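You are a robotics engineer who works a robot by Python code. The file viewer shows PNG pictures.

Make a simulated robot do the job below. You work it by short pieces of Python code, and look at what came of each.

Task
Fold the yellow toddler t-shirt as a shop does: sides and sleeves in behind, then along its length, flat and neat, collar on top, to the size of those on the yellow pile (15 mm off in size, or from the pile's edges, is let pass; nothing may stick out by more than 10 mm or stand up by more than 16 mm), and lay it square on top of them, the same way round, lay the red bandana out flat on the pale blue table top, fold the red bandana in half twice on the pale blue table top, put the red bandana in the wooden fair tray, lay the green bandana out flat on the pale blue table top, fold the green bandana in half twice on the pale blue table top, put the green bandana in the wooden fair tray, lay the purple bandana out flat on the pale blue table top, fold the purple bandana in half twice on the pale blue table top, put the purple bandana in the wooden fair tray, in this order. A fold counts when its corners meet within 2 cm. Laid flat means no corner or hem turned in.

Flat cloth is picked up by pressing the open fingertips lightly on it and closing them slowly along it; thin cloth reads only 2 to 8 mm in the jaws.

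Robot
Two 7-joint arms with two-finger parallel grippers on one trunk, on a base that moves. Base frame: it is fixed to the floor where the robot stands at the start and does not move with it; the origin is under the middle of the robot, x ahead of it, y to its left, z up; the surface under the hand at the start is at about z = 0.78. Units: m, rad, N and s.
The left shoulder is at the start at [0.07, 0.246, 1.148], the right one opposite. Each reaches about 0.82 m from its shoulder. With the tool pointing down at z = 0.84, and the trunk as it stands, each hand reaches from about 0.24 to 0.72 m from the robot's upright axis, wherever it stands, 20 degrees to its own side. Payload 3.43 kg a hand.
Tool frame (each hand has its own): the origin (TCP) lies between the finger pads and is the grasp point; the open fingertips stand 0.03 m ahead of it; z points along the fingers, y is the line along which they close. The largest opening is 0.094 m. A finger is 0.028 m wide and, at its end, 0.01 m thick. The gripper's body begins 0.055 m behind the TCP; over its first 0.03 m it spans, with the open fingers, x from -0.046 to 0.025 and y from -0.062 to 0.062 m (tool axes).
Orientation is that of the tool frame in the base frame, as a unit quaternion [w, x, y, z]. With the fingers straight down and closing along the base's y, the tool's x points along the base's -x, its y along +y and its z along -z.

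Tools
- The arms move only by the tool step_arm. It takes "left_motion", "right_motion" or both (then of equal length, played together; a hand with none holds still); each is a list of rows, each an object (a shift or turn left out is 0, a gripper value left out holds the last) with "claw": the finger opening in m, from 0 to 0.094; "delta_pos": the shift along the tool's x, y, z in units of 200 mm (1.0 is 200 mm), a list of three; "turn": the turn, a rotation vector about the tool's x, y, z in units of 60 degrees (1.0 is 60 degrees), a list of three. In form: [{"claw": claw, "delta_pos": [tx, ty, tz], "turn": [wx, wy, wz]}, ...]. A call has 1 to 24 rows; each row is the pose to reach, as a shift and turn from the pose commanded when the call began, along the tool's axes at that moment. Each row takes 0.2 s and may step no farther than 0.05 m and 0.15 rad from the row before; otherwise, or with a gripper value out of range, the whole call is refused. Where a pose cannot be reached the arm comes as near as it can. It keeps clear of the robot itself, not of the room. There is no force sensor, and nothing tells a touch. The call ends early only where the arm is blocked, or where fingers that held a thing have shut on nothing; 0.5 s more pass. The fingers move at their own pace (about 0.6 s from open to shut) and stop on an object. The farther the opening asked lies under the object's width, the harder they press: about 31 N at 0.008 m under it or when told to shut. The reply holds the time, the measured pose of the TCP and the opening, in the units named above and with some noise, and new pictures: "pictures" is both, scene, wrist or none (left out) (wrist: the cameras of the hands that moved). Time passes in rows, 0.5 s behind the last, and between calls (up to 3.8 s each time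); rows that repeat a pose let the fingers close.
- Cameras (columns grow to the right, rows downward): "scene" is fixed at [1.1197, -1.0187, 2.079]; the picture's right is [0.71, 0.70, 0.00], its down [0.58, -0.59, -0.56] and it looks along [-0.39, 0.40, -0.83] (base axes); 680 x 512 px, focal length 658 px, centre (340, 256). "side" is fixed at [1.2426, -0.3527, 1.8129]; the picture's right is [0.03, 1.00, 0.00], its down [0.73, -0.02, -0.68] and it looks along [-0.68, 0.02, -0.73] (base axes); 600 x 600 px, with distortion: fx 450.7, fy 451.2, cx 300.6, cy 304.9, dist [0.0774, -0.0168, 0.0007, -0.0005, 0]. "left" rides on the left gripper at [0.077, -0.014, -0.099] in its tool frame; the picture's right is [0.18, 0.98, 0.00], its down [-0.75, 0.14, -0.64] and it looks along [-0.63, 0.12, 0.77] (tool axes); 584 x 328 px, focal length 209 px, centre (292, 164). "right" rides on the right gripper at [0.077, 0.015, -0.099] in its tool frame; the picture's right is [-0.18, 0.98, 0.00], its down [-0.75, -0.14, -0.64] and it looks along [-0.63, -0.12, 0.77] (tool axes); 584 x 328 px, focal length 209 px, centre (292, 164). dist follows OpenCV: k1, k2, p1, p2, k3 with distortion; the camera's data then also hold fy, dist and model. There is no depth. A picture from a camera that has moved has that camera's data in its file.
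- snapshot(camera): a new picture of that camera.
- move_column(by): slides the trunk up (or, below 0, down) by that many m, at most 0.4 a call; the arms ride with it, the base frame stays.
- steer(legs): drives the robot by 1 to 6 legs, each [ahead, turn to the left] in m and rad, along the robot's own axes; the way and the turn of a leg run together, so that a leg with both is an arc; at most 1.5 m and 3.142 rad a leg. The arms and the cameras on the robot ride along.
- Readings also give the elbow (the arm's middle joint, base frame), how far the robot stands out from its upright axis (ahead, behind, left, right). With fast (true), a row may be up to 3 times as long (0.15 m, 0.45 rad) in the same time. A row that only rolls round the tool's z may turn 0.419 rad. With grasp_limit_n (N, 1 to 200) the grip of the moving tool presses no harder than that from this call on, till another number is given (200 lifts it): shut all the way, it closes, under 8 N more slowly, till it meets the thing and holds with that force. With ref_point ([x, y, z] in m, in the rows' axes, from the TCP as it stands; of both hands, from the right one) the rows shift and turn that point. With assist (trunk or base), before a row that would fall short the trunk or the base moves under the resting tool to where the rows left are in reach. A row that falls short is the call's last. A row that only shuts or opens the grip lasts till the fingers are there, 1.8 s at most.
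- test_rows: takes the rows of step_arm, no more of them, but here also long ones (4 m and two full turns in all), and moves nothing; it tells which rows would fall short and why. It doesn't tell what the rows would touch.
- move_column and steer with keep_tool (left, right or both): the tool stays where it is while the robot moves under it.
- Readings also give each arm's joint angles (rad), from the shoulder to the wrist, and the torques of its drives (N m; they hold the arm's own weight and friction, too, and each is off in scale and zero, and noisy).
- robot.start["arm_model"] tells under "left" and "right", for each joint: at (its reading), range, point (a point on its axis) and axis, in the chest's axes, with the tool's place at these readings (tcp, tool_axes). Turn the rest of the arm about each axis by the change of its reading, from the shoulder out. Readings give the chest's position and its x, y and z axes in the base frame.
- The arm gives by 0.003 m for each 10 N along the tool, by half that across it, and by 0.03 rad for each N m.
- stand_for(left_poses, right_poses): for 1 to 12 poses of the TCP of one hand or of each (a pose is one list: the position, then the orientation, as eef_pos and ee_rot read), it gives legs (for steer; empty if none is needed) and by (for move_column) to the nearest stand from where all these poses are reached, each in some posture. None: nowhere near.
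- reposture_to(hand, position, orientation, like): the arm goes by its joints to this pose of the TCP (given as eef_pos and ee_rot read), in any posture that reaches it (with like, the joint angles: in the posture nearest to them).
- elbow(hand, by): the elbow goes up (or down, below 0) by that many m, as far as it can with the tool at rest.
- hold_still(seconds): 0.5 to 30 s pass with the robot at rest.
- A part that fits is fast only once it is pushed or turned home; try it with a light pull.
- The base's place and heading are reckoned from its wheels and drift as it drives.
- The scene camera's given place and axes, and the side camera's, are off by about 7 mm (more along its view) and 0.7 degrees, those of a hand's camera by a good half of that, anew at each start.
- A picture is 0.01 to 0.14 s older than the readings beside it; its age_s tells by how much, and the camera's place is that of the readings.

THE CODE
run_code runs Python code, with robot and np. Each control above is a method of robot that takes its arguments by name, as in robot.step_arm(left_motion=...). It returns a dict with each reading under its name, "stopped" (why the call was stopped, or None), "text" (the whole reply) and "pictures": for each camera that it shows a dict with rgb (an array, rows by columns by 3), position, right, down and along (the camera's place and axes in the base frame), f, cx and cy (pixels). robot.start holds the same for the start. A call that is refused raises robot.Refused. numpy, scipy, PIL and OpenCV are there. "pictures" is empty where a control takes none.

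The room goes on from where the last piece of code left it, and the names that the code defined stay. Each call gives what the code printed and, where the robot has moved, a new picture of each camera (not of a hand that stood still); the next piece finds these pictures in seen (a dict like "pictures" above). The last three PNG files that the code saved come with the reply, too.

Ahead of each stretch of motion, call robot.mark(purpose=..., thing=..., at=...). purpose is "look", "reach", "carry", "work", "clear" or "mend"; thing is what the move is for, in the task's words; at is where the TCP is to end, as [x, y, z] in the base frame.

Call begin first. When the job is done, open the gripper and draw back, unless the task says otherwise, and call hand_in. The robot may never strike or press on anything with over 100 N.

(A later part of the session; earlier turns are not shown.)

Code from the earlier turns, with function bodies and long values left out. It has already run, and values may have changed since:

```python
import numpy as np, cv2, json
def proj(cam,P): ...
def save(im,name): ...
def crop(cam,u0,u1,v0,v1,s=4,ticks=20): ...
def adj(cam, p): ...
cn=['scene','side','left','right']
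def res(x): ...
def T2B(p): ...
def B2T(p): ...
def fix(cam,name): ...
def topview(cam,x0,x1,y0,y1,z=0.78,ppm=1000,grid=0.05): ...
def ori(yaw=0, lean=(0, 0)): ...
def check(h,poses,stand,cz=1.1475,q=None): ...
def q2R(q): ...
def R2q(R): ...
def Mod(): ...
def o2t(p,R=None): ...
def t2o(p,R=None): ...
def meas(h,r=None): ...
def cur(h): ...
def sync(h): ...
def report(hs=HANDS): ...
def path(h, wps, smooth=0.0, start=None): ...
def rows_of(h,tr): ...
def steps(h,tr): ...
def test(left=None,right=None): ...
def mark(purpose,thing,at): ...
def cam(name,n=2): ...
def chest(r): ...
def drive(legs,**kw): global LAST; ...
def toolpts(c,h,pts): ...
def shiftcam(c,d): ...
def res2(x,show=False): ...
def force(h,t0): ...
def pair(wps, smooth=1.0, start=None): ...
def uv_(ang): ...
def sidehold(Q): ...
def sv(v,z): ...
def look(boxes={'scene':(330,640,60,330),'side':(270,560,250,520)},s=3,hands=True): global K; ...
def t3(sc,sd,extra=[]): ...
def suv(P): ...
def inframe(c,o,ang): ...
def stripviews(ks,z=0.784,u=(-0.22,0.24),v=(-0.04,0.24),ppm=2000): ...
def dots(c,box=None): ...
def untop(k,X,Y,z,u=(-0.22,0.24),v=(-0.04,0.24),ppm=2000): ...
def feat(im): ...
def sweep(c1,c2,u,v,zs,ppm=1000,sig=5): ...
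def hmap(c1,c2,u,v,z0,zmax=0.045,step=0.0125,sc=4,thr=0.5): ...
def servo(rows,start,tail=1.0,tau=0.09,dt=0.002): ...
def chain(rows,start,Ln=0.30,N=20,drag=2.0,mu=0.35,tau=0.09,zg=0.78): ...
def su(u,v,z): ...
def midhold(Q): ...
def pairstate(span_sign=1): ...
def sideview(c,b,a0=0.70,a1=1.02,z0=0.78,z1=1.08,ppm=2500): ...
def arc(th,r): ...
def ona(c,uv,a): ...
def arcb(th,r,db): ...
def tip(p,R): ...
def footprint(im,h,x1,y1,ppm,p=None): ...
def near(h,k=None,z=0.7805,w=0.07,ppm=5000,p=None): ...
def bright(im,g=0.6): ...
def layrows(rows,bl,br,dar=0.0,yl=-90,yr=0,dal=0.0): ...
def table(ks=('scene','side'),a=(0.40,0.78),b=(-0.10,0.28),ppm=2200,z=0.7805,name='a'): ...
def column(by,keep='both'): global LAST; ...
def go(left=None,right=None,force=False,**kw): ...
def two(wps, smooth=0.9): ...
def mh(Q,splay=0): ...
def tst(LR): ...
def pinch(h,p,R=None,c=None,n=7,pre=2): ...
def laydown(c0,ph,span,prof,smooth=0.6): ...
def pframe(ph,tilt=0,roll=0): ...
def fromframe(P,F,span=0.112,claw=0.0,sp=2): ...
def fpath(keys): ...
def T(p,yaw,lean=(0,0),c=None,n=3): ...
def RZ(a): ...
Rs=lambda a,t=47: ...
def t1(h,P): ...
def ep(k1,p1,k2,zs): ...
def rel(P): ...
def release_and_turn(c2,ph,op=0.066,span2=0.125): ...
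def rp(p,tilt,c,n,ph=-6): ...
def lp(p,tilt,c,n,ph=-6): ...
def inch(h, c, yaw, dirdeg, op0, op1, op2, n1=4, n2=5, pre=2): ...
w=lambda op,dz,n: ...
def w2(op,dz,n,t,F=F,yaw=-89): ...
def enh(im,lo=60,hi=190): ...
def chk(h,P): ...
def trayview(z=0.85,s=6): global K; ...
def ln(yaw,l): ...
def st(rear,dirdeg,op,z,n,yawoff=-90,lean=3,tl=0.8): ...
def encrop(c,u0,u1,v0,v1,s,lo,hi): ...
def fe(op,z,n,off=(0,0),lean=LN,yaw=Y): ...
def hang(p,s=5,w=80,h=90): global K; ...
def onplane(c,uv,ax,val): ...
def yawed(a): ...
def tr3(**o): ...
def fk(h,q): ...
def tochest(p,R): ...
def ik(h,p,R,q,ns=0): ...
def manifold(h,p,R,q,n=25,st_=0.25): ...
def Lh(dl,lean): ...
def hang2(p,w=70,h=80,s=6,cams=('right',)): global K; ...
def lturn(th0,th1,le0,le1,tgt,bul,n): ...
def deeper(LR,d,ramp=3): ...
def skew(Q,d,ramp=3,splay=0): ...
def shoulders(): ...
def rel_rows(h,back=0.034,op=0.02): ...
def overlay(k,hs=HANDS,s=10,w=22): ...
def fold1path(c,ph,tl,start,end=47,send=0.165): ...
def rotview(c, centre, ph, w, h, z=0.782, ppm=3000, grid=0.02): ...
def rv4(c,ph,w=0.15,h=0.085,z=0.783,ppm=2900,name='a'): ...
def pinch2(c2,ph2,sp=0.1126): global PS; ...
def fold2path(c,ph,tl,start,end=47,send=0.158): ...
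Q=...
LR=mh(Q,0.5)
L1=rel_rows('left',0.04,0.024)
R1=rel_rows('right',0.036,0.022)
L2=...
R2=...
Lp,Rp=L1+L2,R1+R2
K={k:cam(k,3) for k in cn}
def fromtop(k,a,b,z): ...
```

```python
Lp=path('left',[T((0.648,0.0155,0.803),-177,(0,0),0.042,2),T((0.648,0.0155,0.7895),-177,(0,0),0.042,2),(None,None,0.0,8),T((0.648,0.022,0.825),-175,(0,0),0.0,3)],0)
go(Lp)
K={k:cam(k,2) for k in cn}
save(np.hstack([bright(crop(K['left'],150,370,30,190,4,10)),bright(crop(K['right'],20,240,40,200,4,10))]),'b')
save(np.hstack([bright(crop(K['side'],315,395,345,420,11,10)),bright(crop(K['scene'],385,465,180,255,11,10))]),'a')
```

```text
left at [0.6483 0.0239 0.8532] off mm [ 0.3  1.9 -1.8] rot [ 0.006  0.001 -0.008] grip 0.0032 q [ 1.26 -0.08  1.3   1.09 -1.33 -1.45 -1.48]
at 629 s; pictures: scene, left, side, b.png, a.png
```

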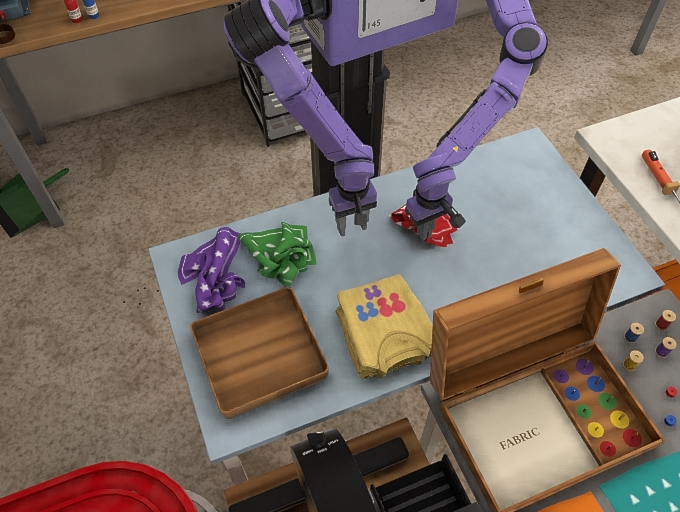

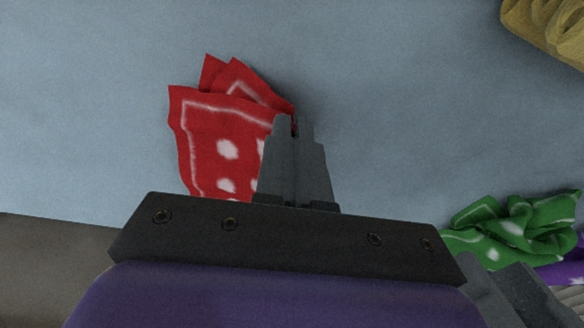

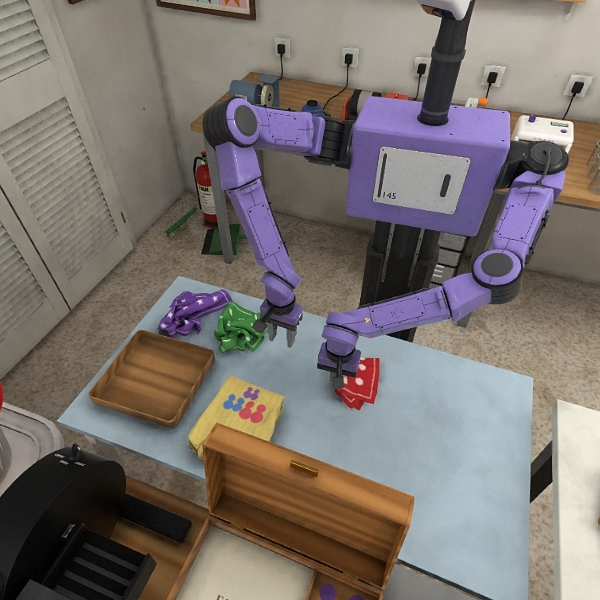

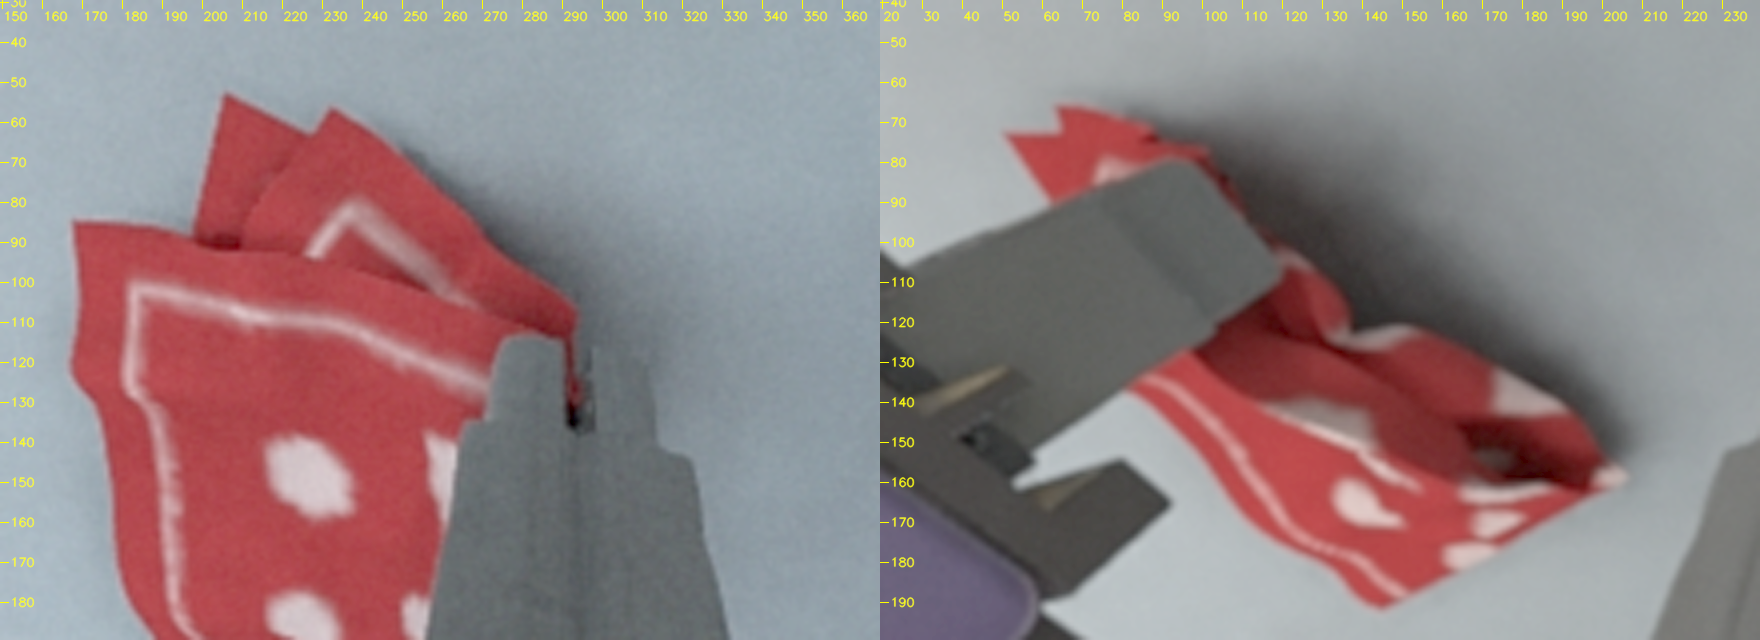

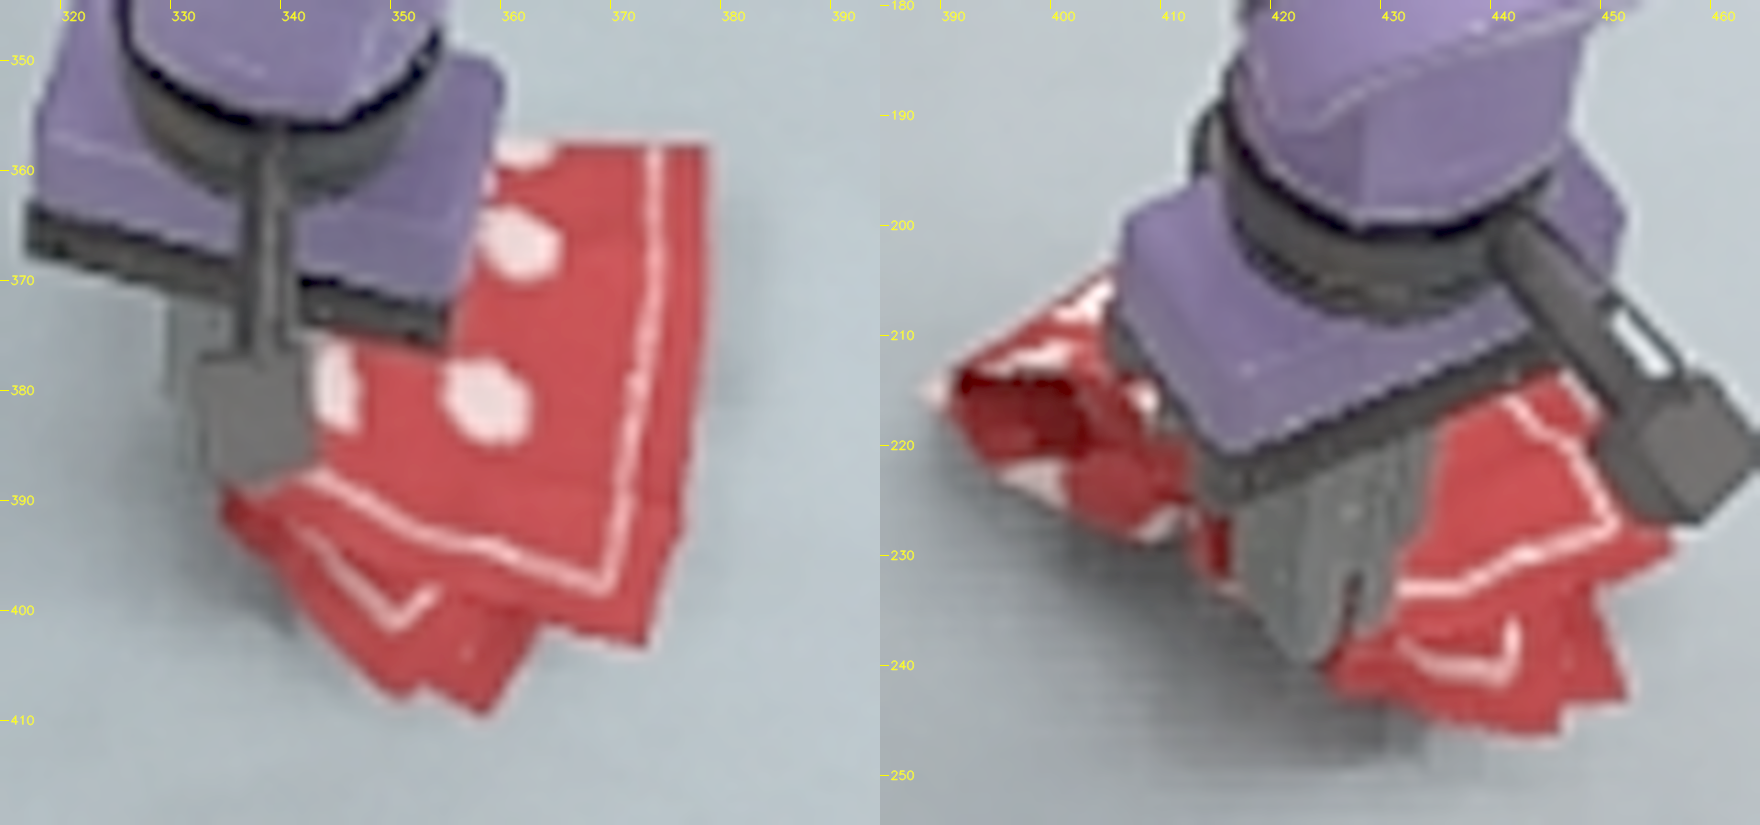

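```python
Lp=path('left',[T((0.625,0.04,0.875),-160,(0,0),0.0,4),T((0.575,0.10,0.905),-122,(0,0),0.0,5),T((0.55,0.155,0.905),-92,(0,0),0.0,4)],0.7)
Rp=path('right',[(None,None,None,6),T((0.61,-0.03,0.85),178,(0,0),0.042,7)],0.5)
print(chk('left',Lp),tst((Lp,Rp))[:200])
mark('mend','red bandana',Lp[-1][0]);go(Lp,Rp)
K={k:cam(k,3) for k in cn}
save(bright(crop(K['right'],130,400,20,190,6,10)),'b')
save(np.hstack([bright(crop(K['side'],305,415,320,420,8,10)),bright(crop(K['scene'],370,480,160,260,8,10))]),'a')
```

```text
[0.017 0.133] every row is in reach
left at [0.5507 0.1566 0.9338] off mm [ 0.7  1.6 -1.2] rot [ 0.002 -0.001 -0.007] grip 0.0032 q [ 1.64  0.46  1.1   1.98 -1.31 -1.35  0.23]
right at [ 0.6106 -0.0286  0.8783] off mm [ 0.6  1.4 -1.7] rot [-0.005 -0.005 -0.   ] grip 0.0418 q [ 1.99  0.22  0.46  1.88 -1.13 -0.62 -1.62]
at 633 s; pictures: scene, right, left, side, b.png, a.png
```

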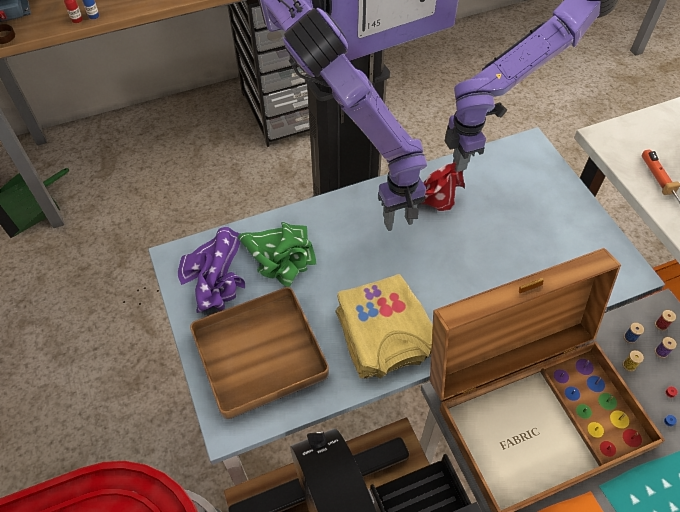

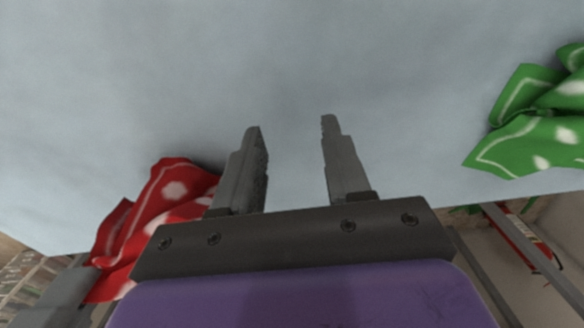

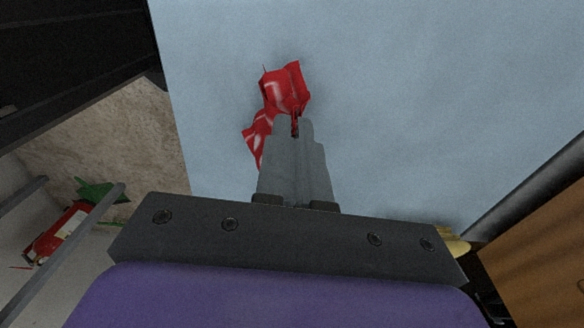

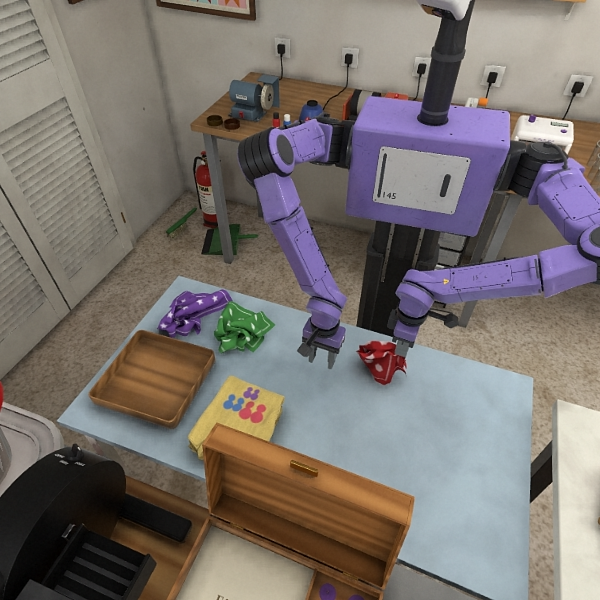

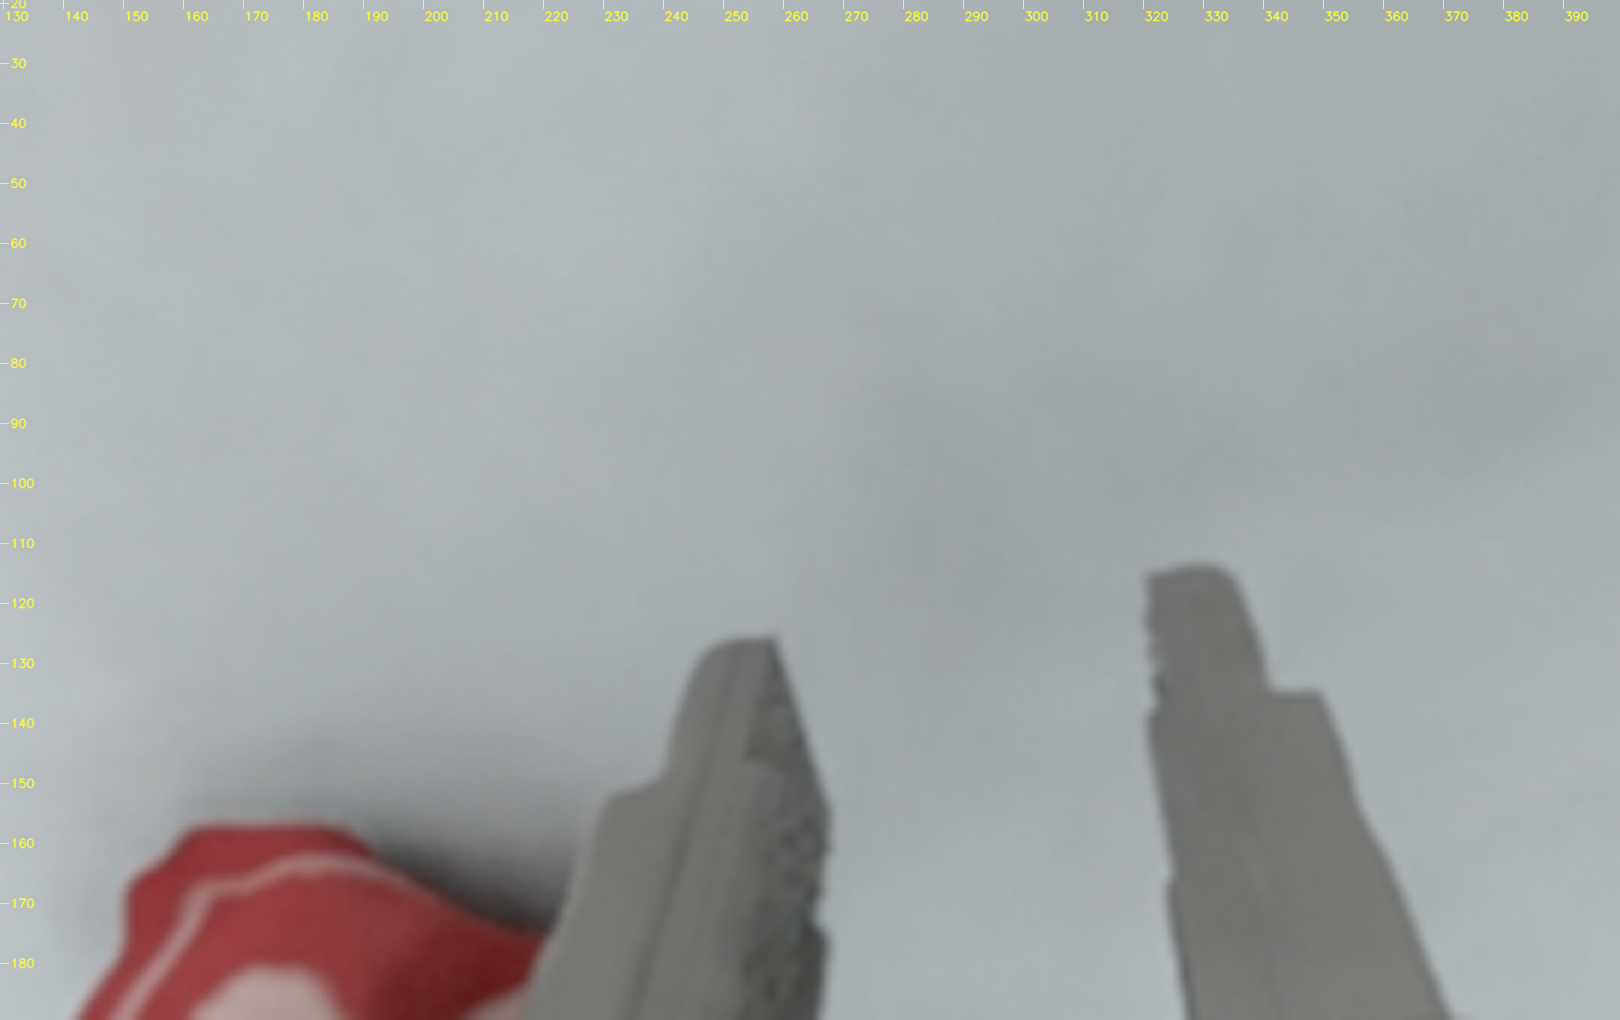

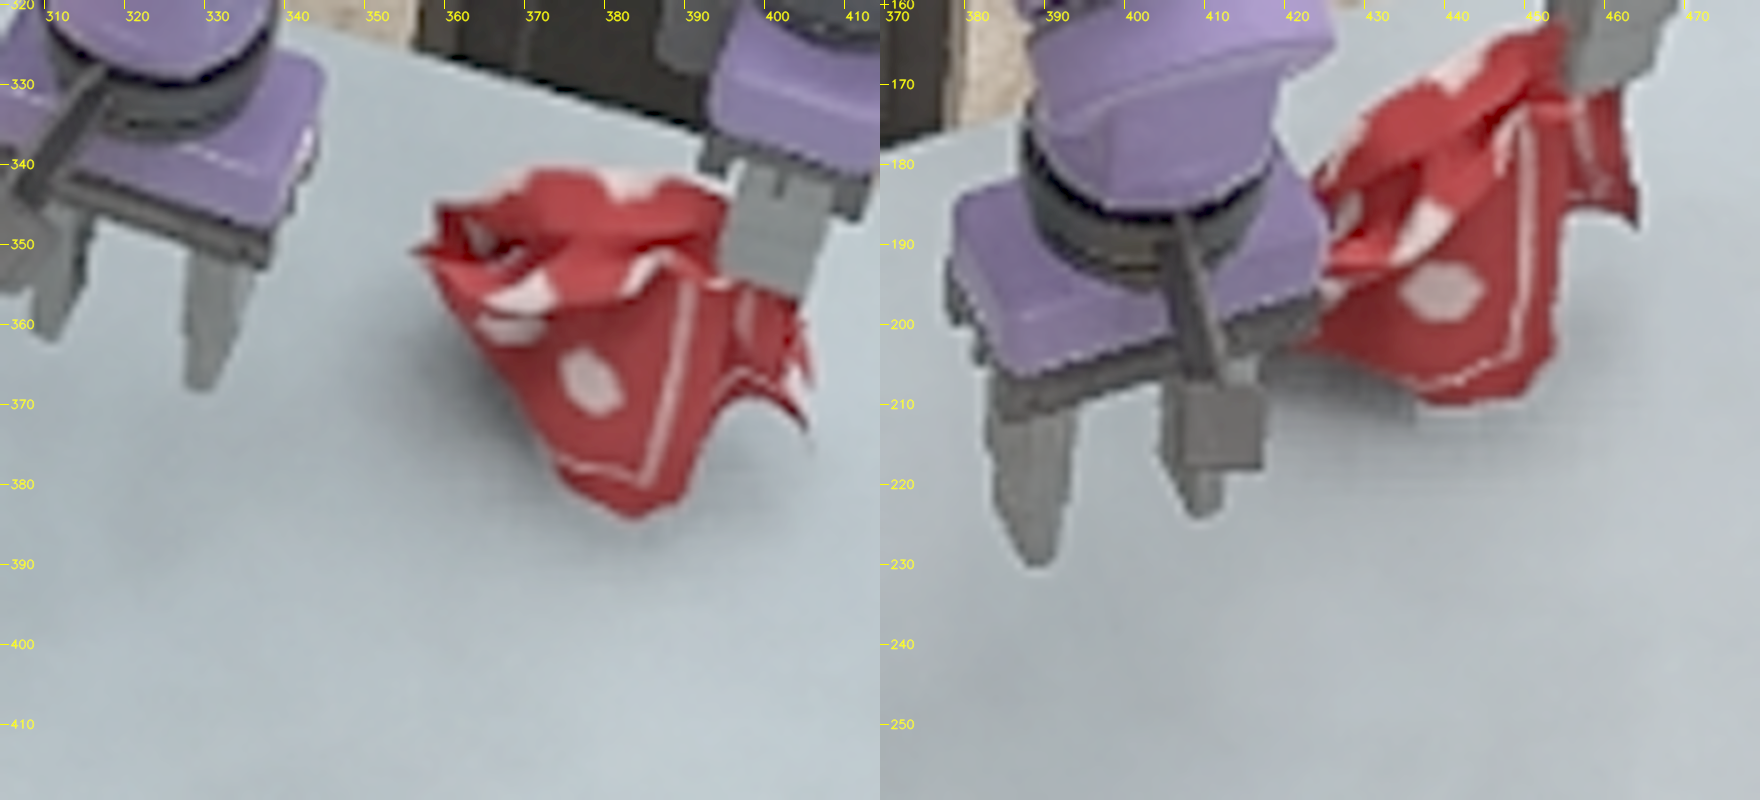

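```python
Lp=path('left',[T((0.58,0.16,1.0),-92,(0,10),0.0,4),T((0.64,0.15,1.09),-92,(0,25),0.0,5),T((0.66,0.14,1.13),-92,(0,35),0.0,4)],0.8)
Rg2=ori(90,(0,55))
Rp=path('right',[(tip((0.63,-0.01,0.89),Rg2),Rg2,0.045,14)],0)
print(chk('left',Lp),chk('right',Rp),tst((Lp,Rp[:13]))[:200])
mark('mend','red bandana',Lp[-1][0]);go(Lp,Rp)
robot.hold_still(seconds=0.8)
hang2([0.66,0.14,0.99])
```

```text
[0.025 0.052] [0.002 0.126] every row is in reach
left at [0.6613 0.1234 1.1526] off mm [ 1.3  0.6 -2. ] rot [ 0.003  0.002 -0.007] grip 0.0032 q [ 2.12 -0.13  1.04  1.26 -0.33 -2.24  0.26]
right at [ 0.6313 -0.0333  0.9057] off mm [ 1.3  1.3 -1.5] rot [-0.007 -0.004  0.001] grip 0.0447 q [ 1.52  0.99  0.9   1.77 -0.12 -0.58 -1.75]
at 637 s; pictures: scene, right, left, side, a.png, b.png
```

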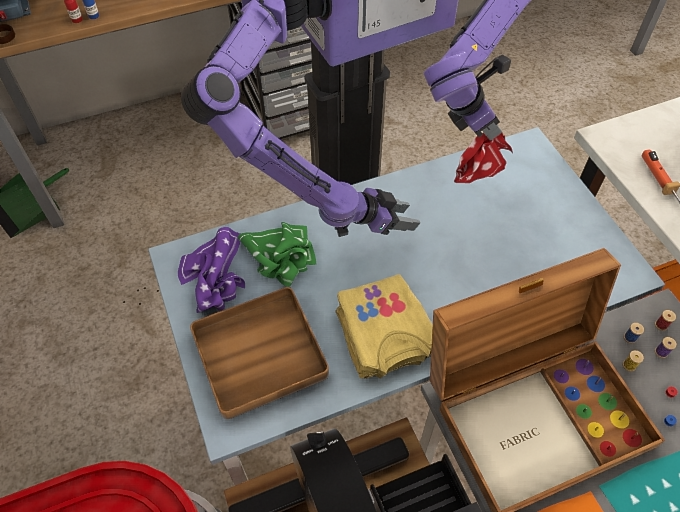

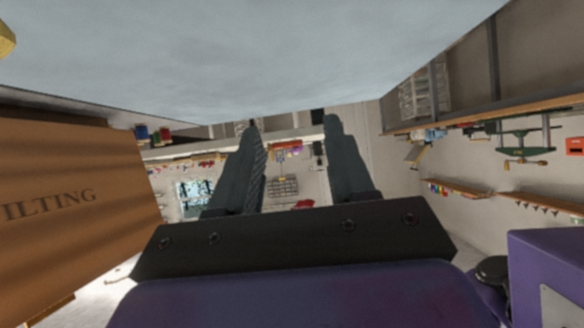

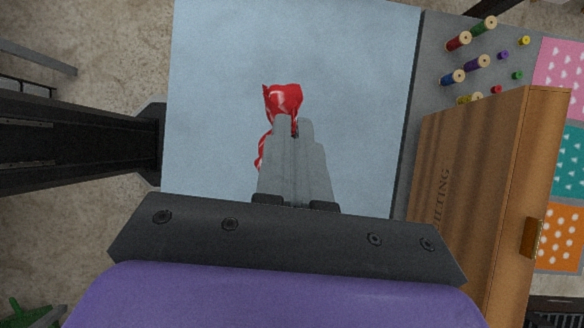

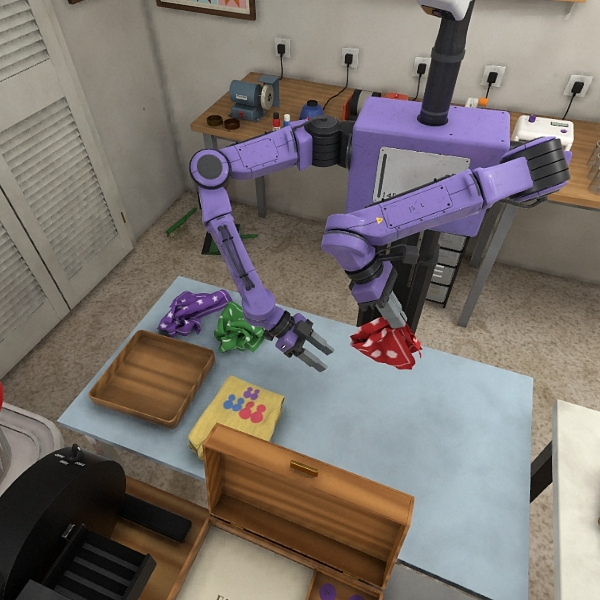

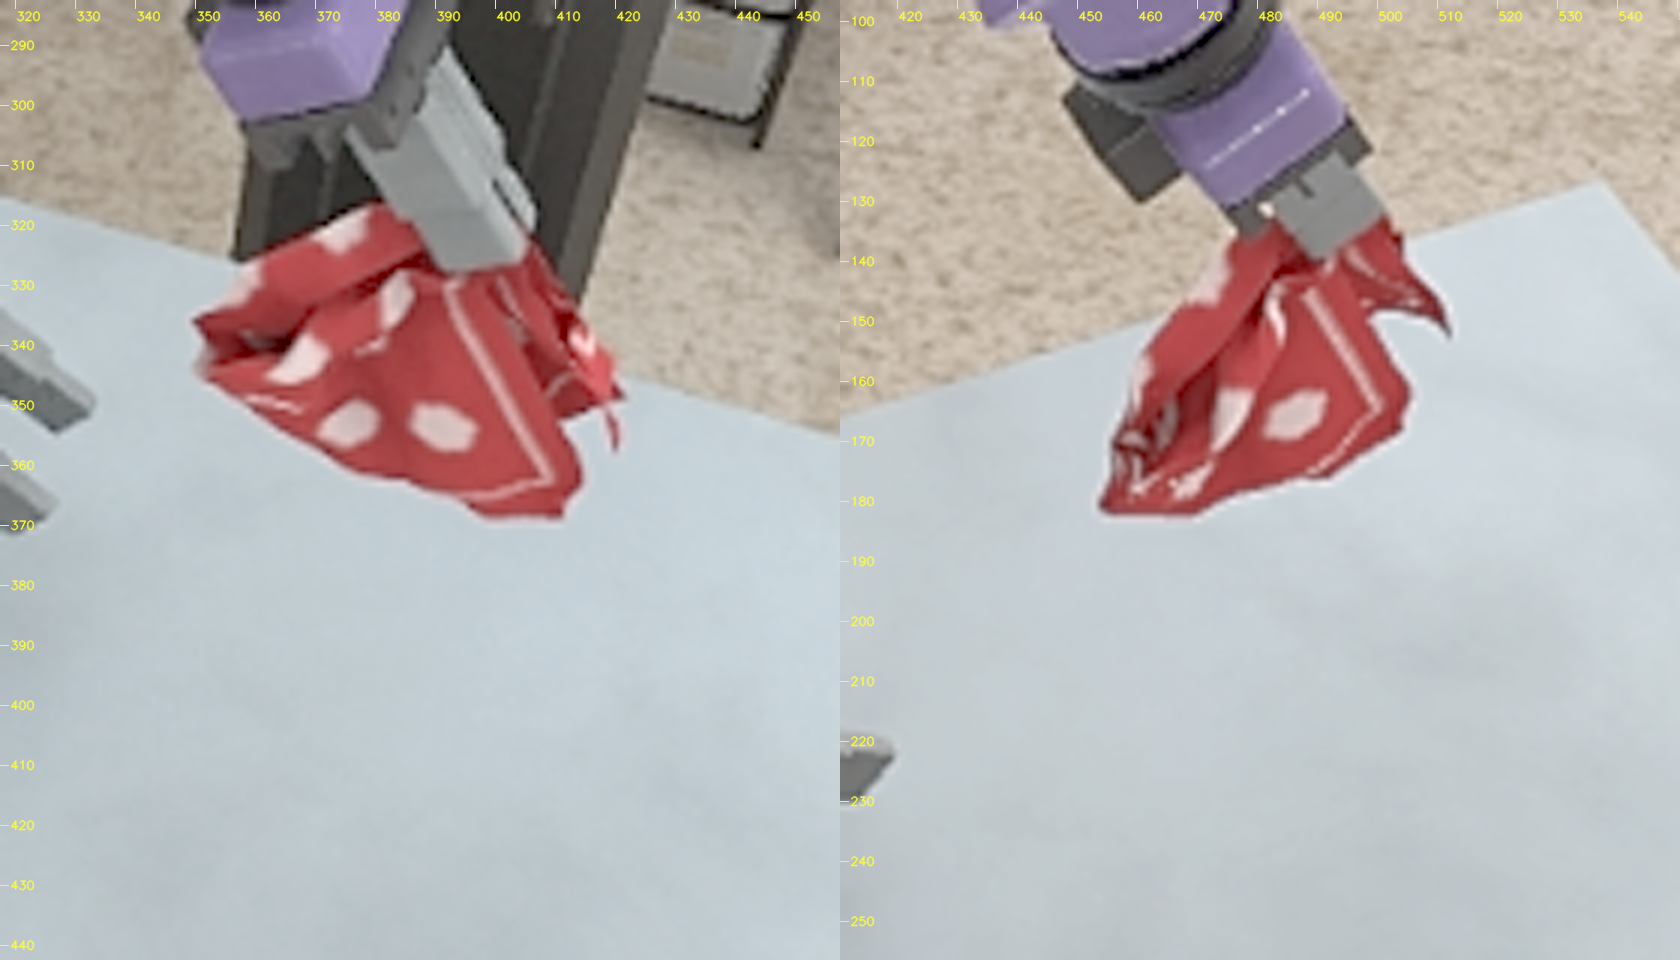

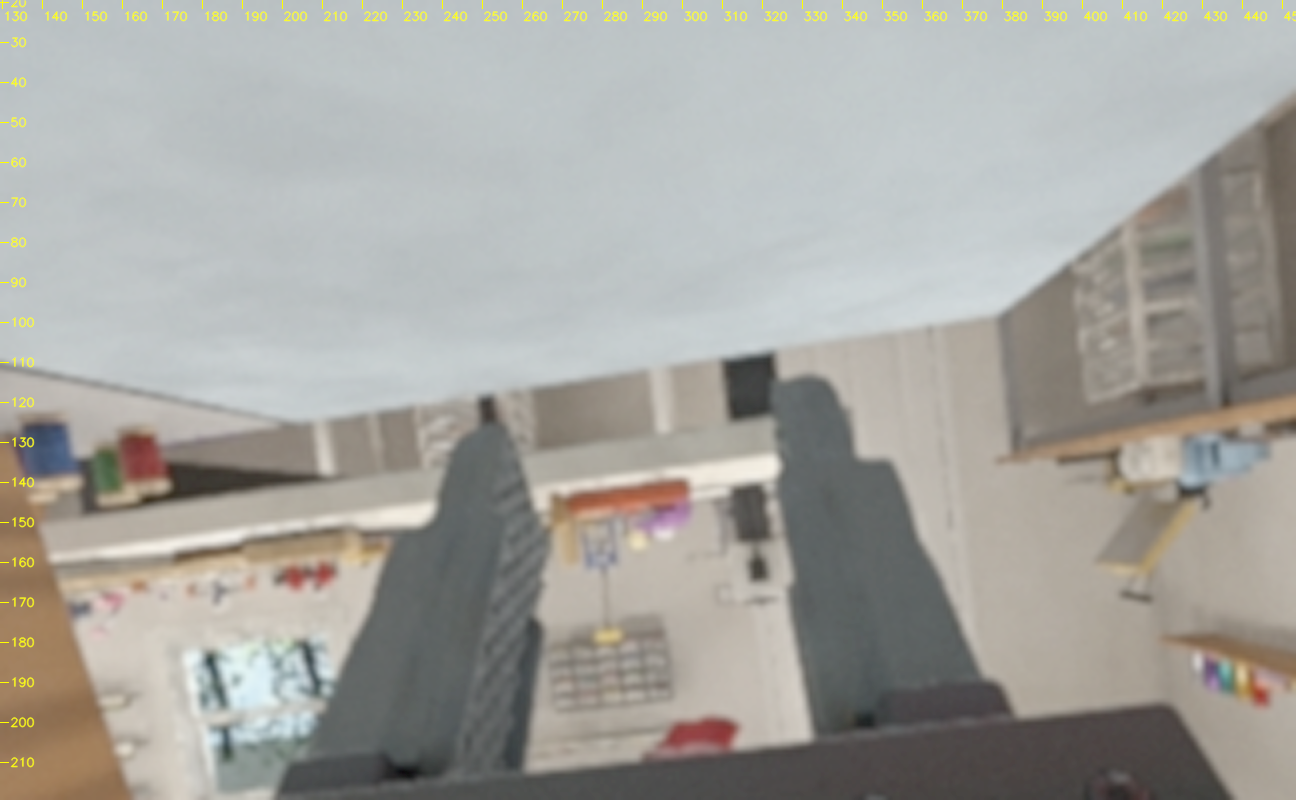

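```python
K={k:cam(k,4) for k in cn}
save(np.hstack([bright(crop(K['side'],345,430,305,380,10,10)),bright(crop(K['scene'],445,520,120,195,10,10))]),'a')
save(bright(crop(K['left'],230,330,70,180,10,10)),'b')
tr3(side=(420,357),scene=(512,152))
tr3(side=(414.5,363),scene=(505,163))
tr3(side=(410,362.5),scene=(500,164.5))
tr3(side=(349.5,336),scene=(456,166))
tr3(side=(349.5,345),scene=(454,181))
```

```text
[0.666  0.1983 1.0516] [(0.1, -0.2), (0.1, 0.2)] {'left': (293.2, 84.1), 'right': (296.4, 236.0)}
[0.6609 0.1918 1.0173] [(-0.2, 0.6), (-0.1, -0.6)] {'left': (285.6, 97.3), 'right': (296.4, 218.2)}
[0.6575 0.1829 1.0114] [(-0.1, 0.2), (-0.0, -0.2)] {'left': (281.8, 105.3), 'right': (297.5, 216.4)}
[0.6839 0.0518 1.0803] [(0.8, -2.2), (0.5, 2.3)] {'left': (296.7, 231.1), 'right': (272.7, 319.1)}
[0.6824 0.053  1.0401] [(-0.1, 0.3), (-0.1, -0.3)] {'left': (291.6, 216.2), 'right': (269.1, 283.4)}
at 637 s; pictures: a.png, b.png
```

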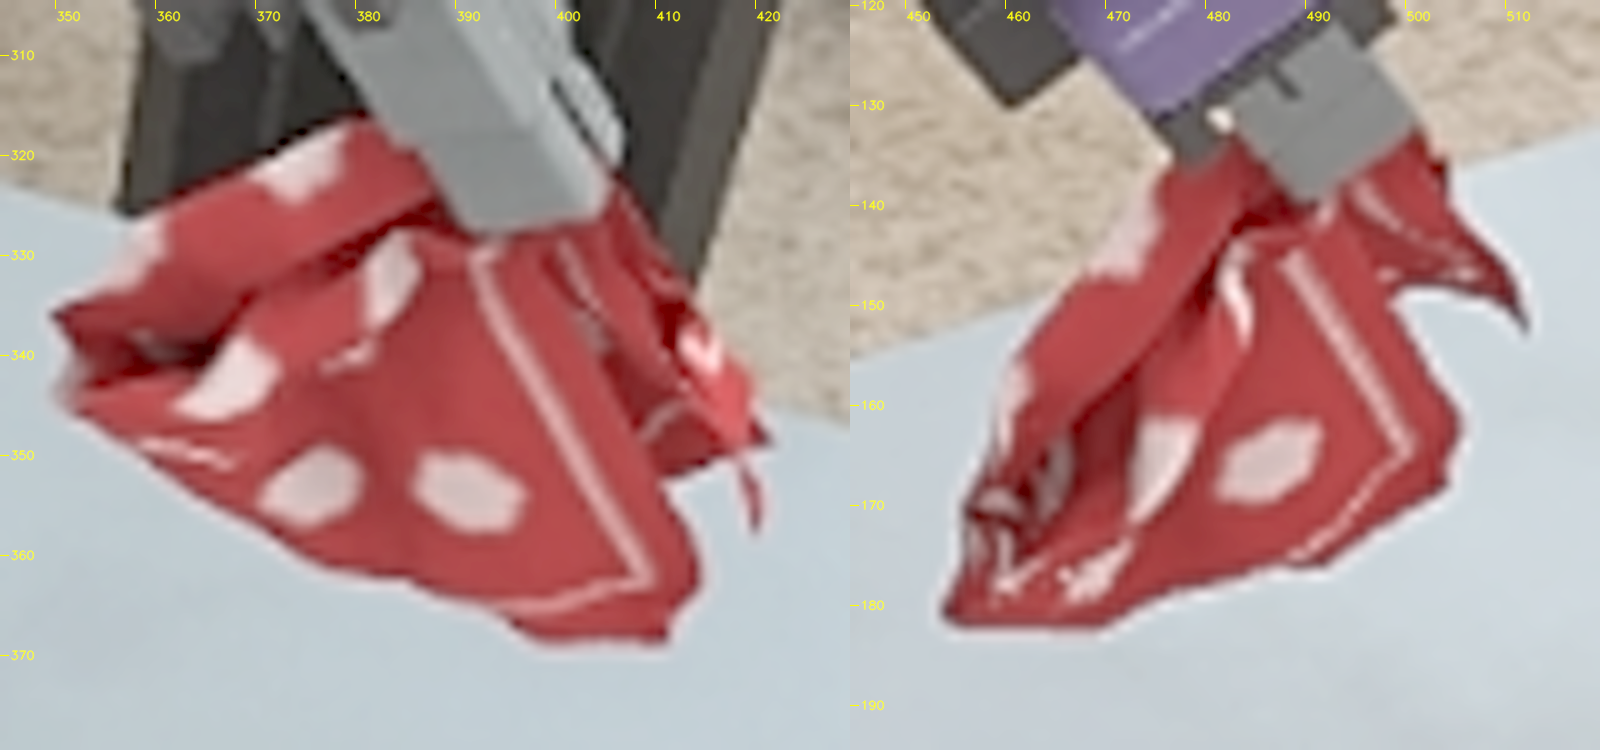

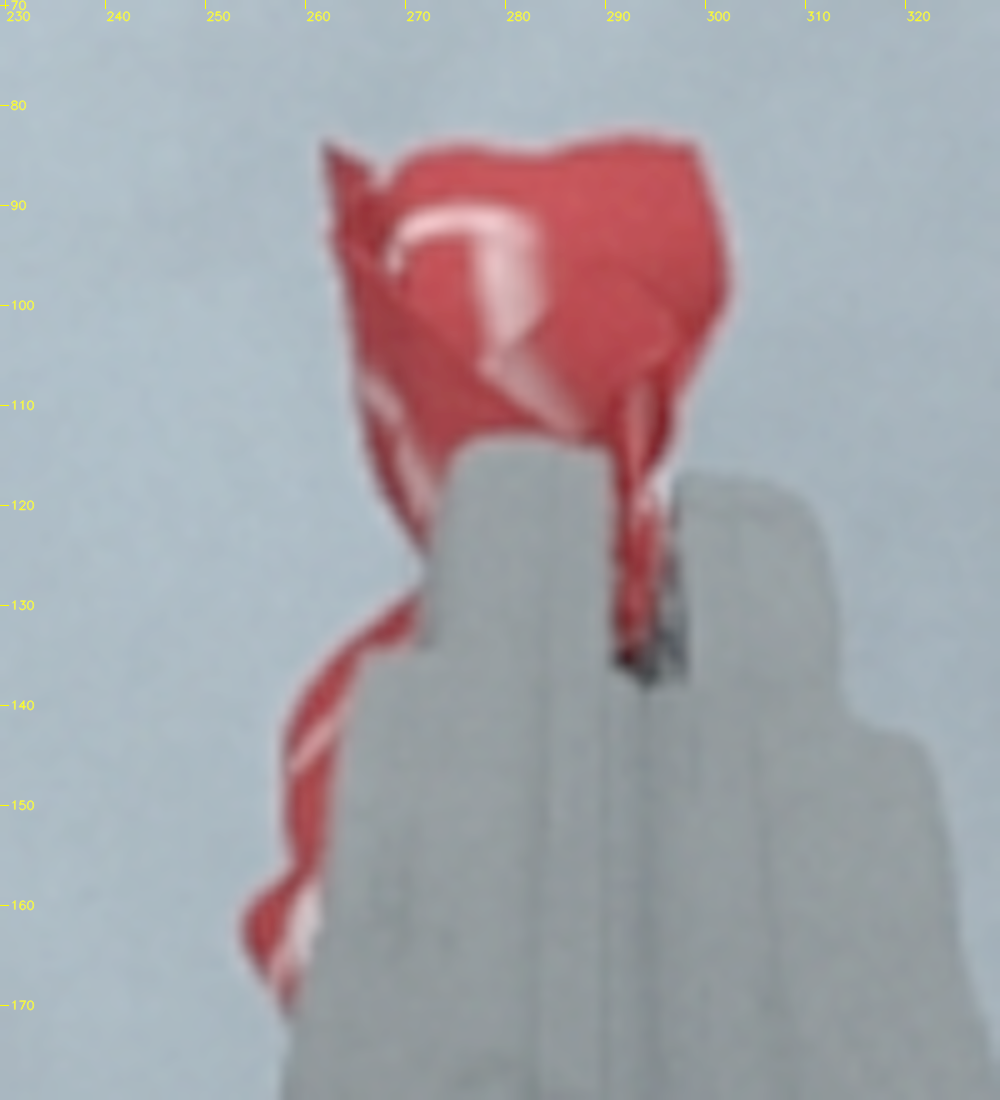

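```python
pl,Rl0,_=cur('left');tp=pl+0.03*Rl0[:,2];th=160;tgt=np.array((0.66,0.15,1.13));Lp=[]
ss=np.linspace(0,1,25)[1:];ss=0.6*ss+0.4*(1-np.cos(np.pi*ss))/2
for s in ss:
    R=RZ(-th*s)@Rl0;Lp.append((tip(tp+(tgt-tp)*s,R),R,0.0))
Rg2=ori(90,(0,78))
Rp=path('right',[(None,None,None,12),(tip((0.665,0.04,1.02),Rg2),Rg2,0.03,12)],0.6)
print(chk('left',Lp),tst((Lp,Rp))[:300])
go(Lp,Rp)
robot.hold_still(seconds=0.6)
hang2([0.67,0.13,1.06],w=55,h=55,s=8)
```

```text
[0.003 0.143] every row is in reach
left at [0.656  0.1669 1.1531] off mm [ 1.8  0.7 -1.5] rot [ 0.006  0.001 -0.001] grip 0.0029 q [ 1.35  0.79  1.96  1.95 -1.1  -1.48 -2.93]
right at [0.6654 0.0129 1.0248] off mm [ 0.4  2.2 -1.4] rot [-0.009 -0.003  0.001] grip 0.0307 q [ 1.41  1.02  1.21  1.75  0.25 -0.82 -1.83]
at 643 s; pictures: scene, right, left, side, a.png, b.png
```

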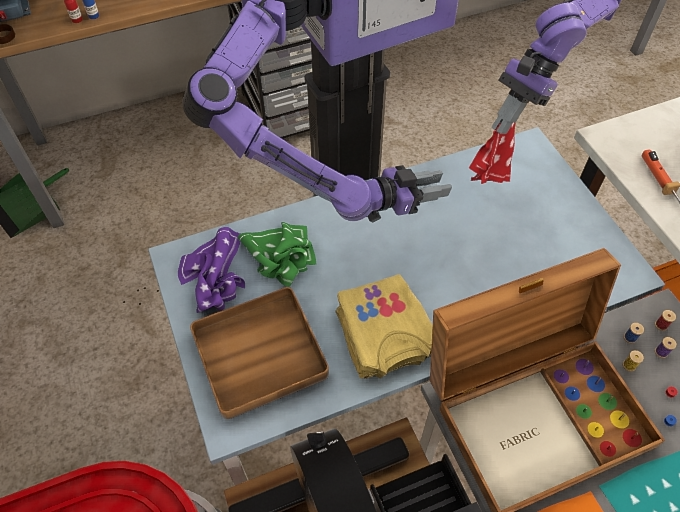

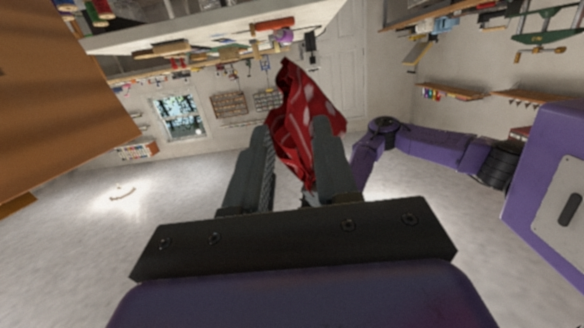

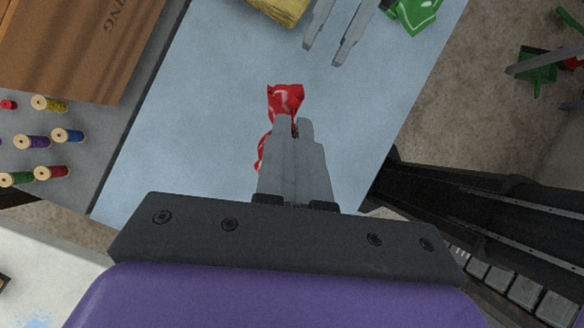

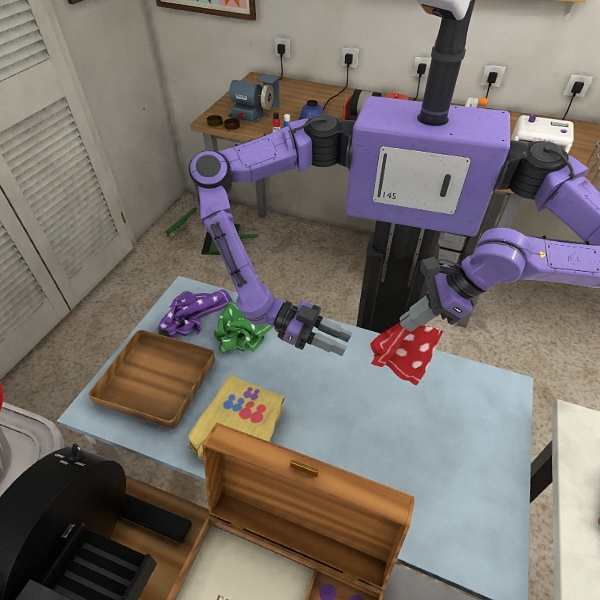

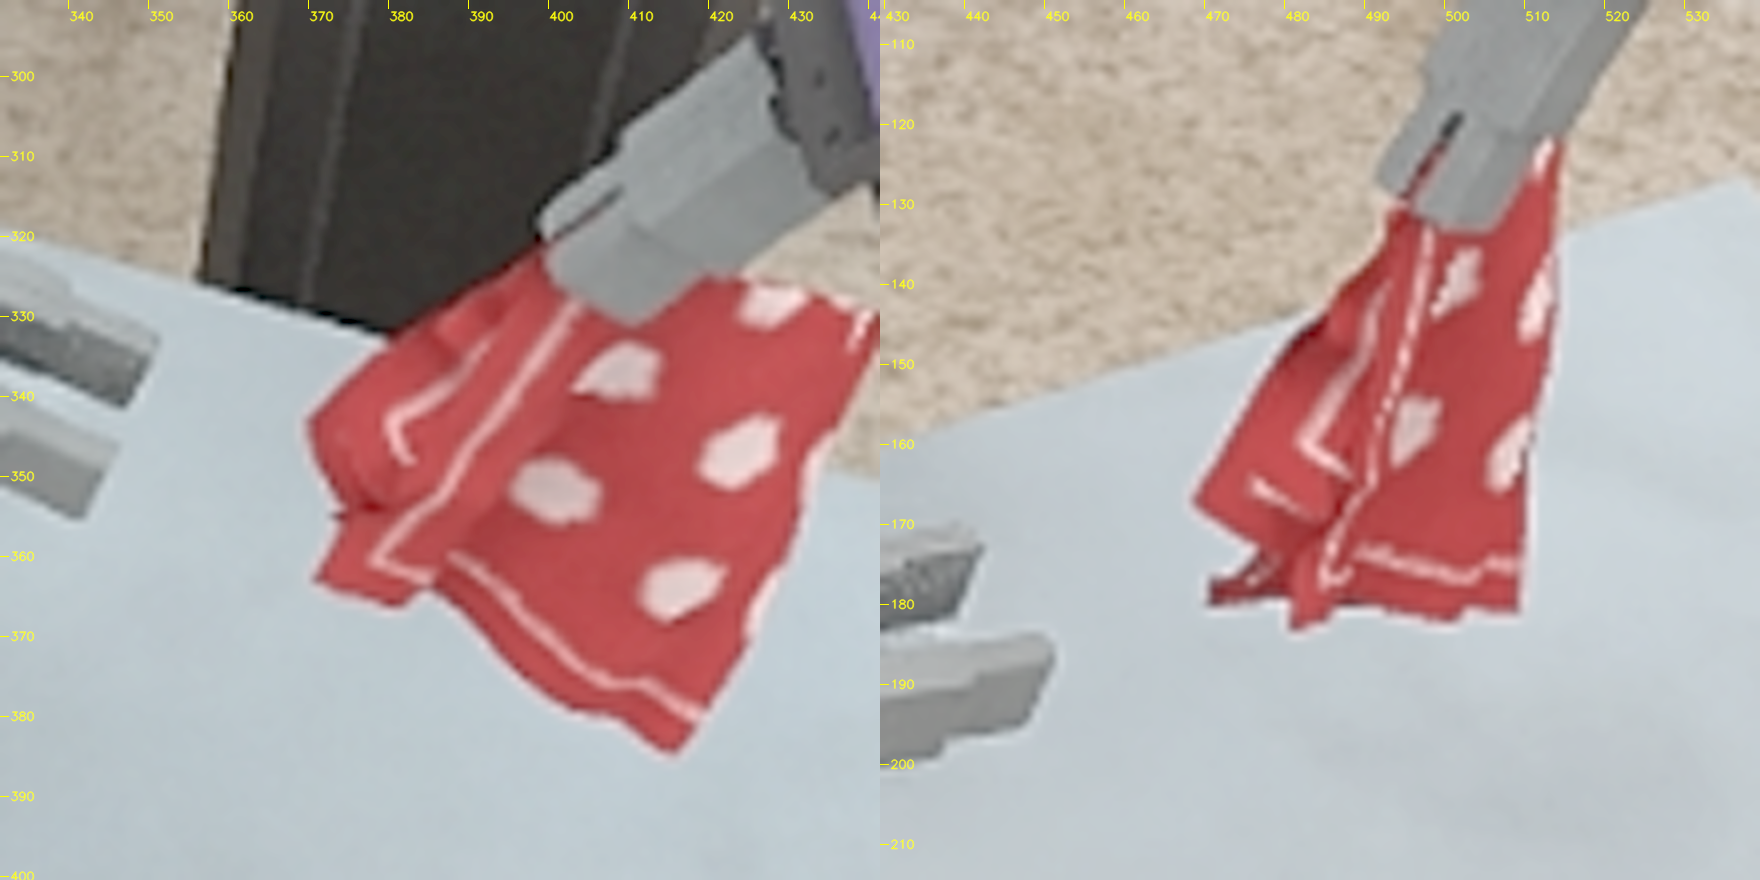

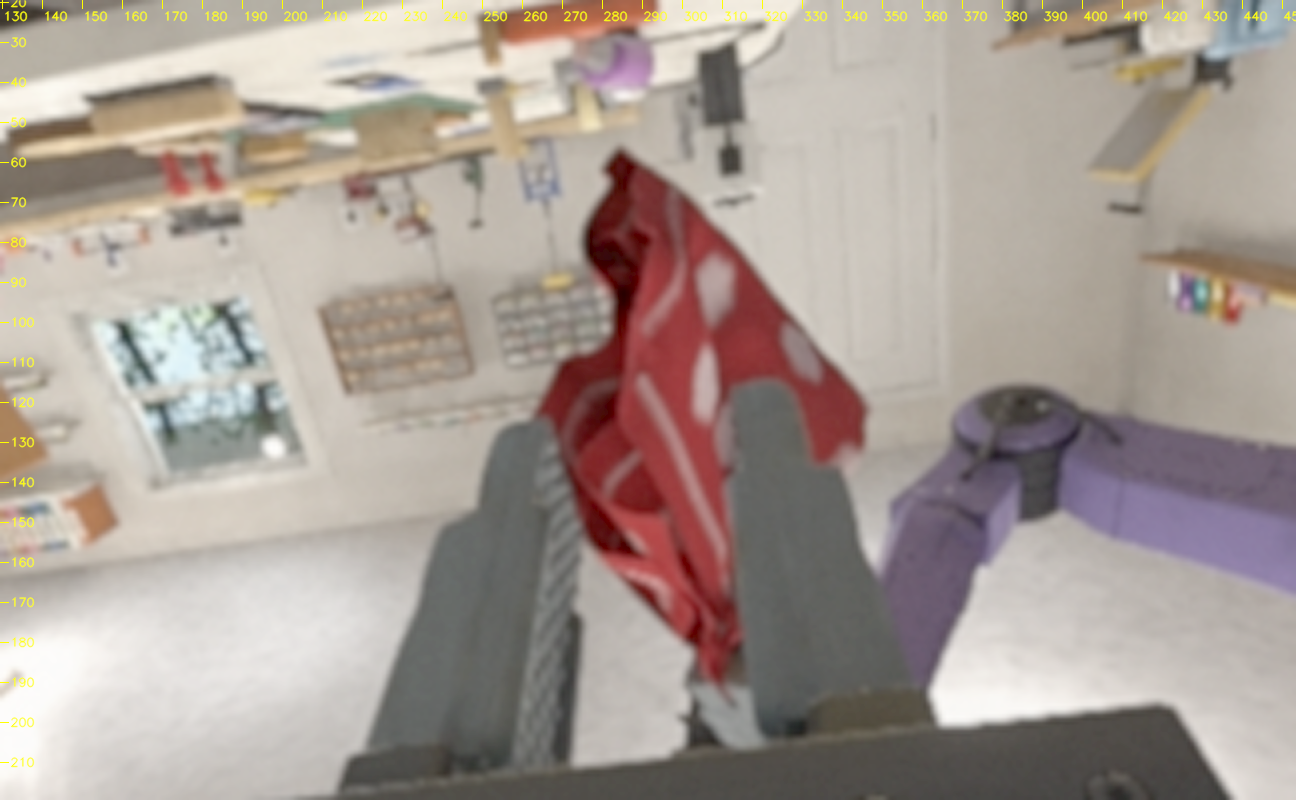

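```python
import inspect
K={k:cam(k,2) for k in cn}
save(np.hstack([K['scene']['rgb'],K['side']['rgb'][:512]]),'c')
hang2((0.67,0.11,1.06),cams=('right','left'))
report()
```

```text
left at [0.656  0.1669 1.1531] off mm [ 1.8  0.7 -1.5] rot [ 0.006  0.001 -0.001] grip 0.0029 q [ 1.35  0.79  1.96  1.95 -1.1  -1.48 -2.93]
right at [0.6654 0.0129 1.0248] off mm [ 0.4  2.2 -1.4] rot [-0.009 -0.003  0.001] grip 0.0307 q [ 1.41  1.02  1.21  1.75  0.25 -0.82 -1.83]
at 643 s; pictures: c.png, a.png, b.png
```

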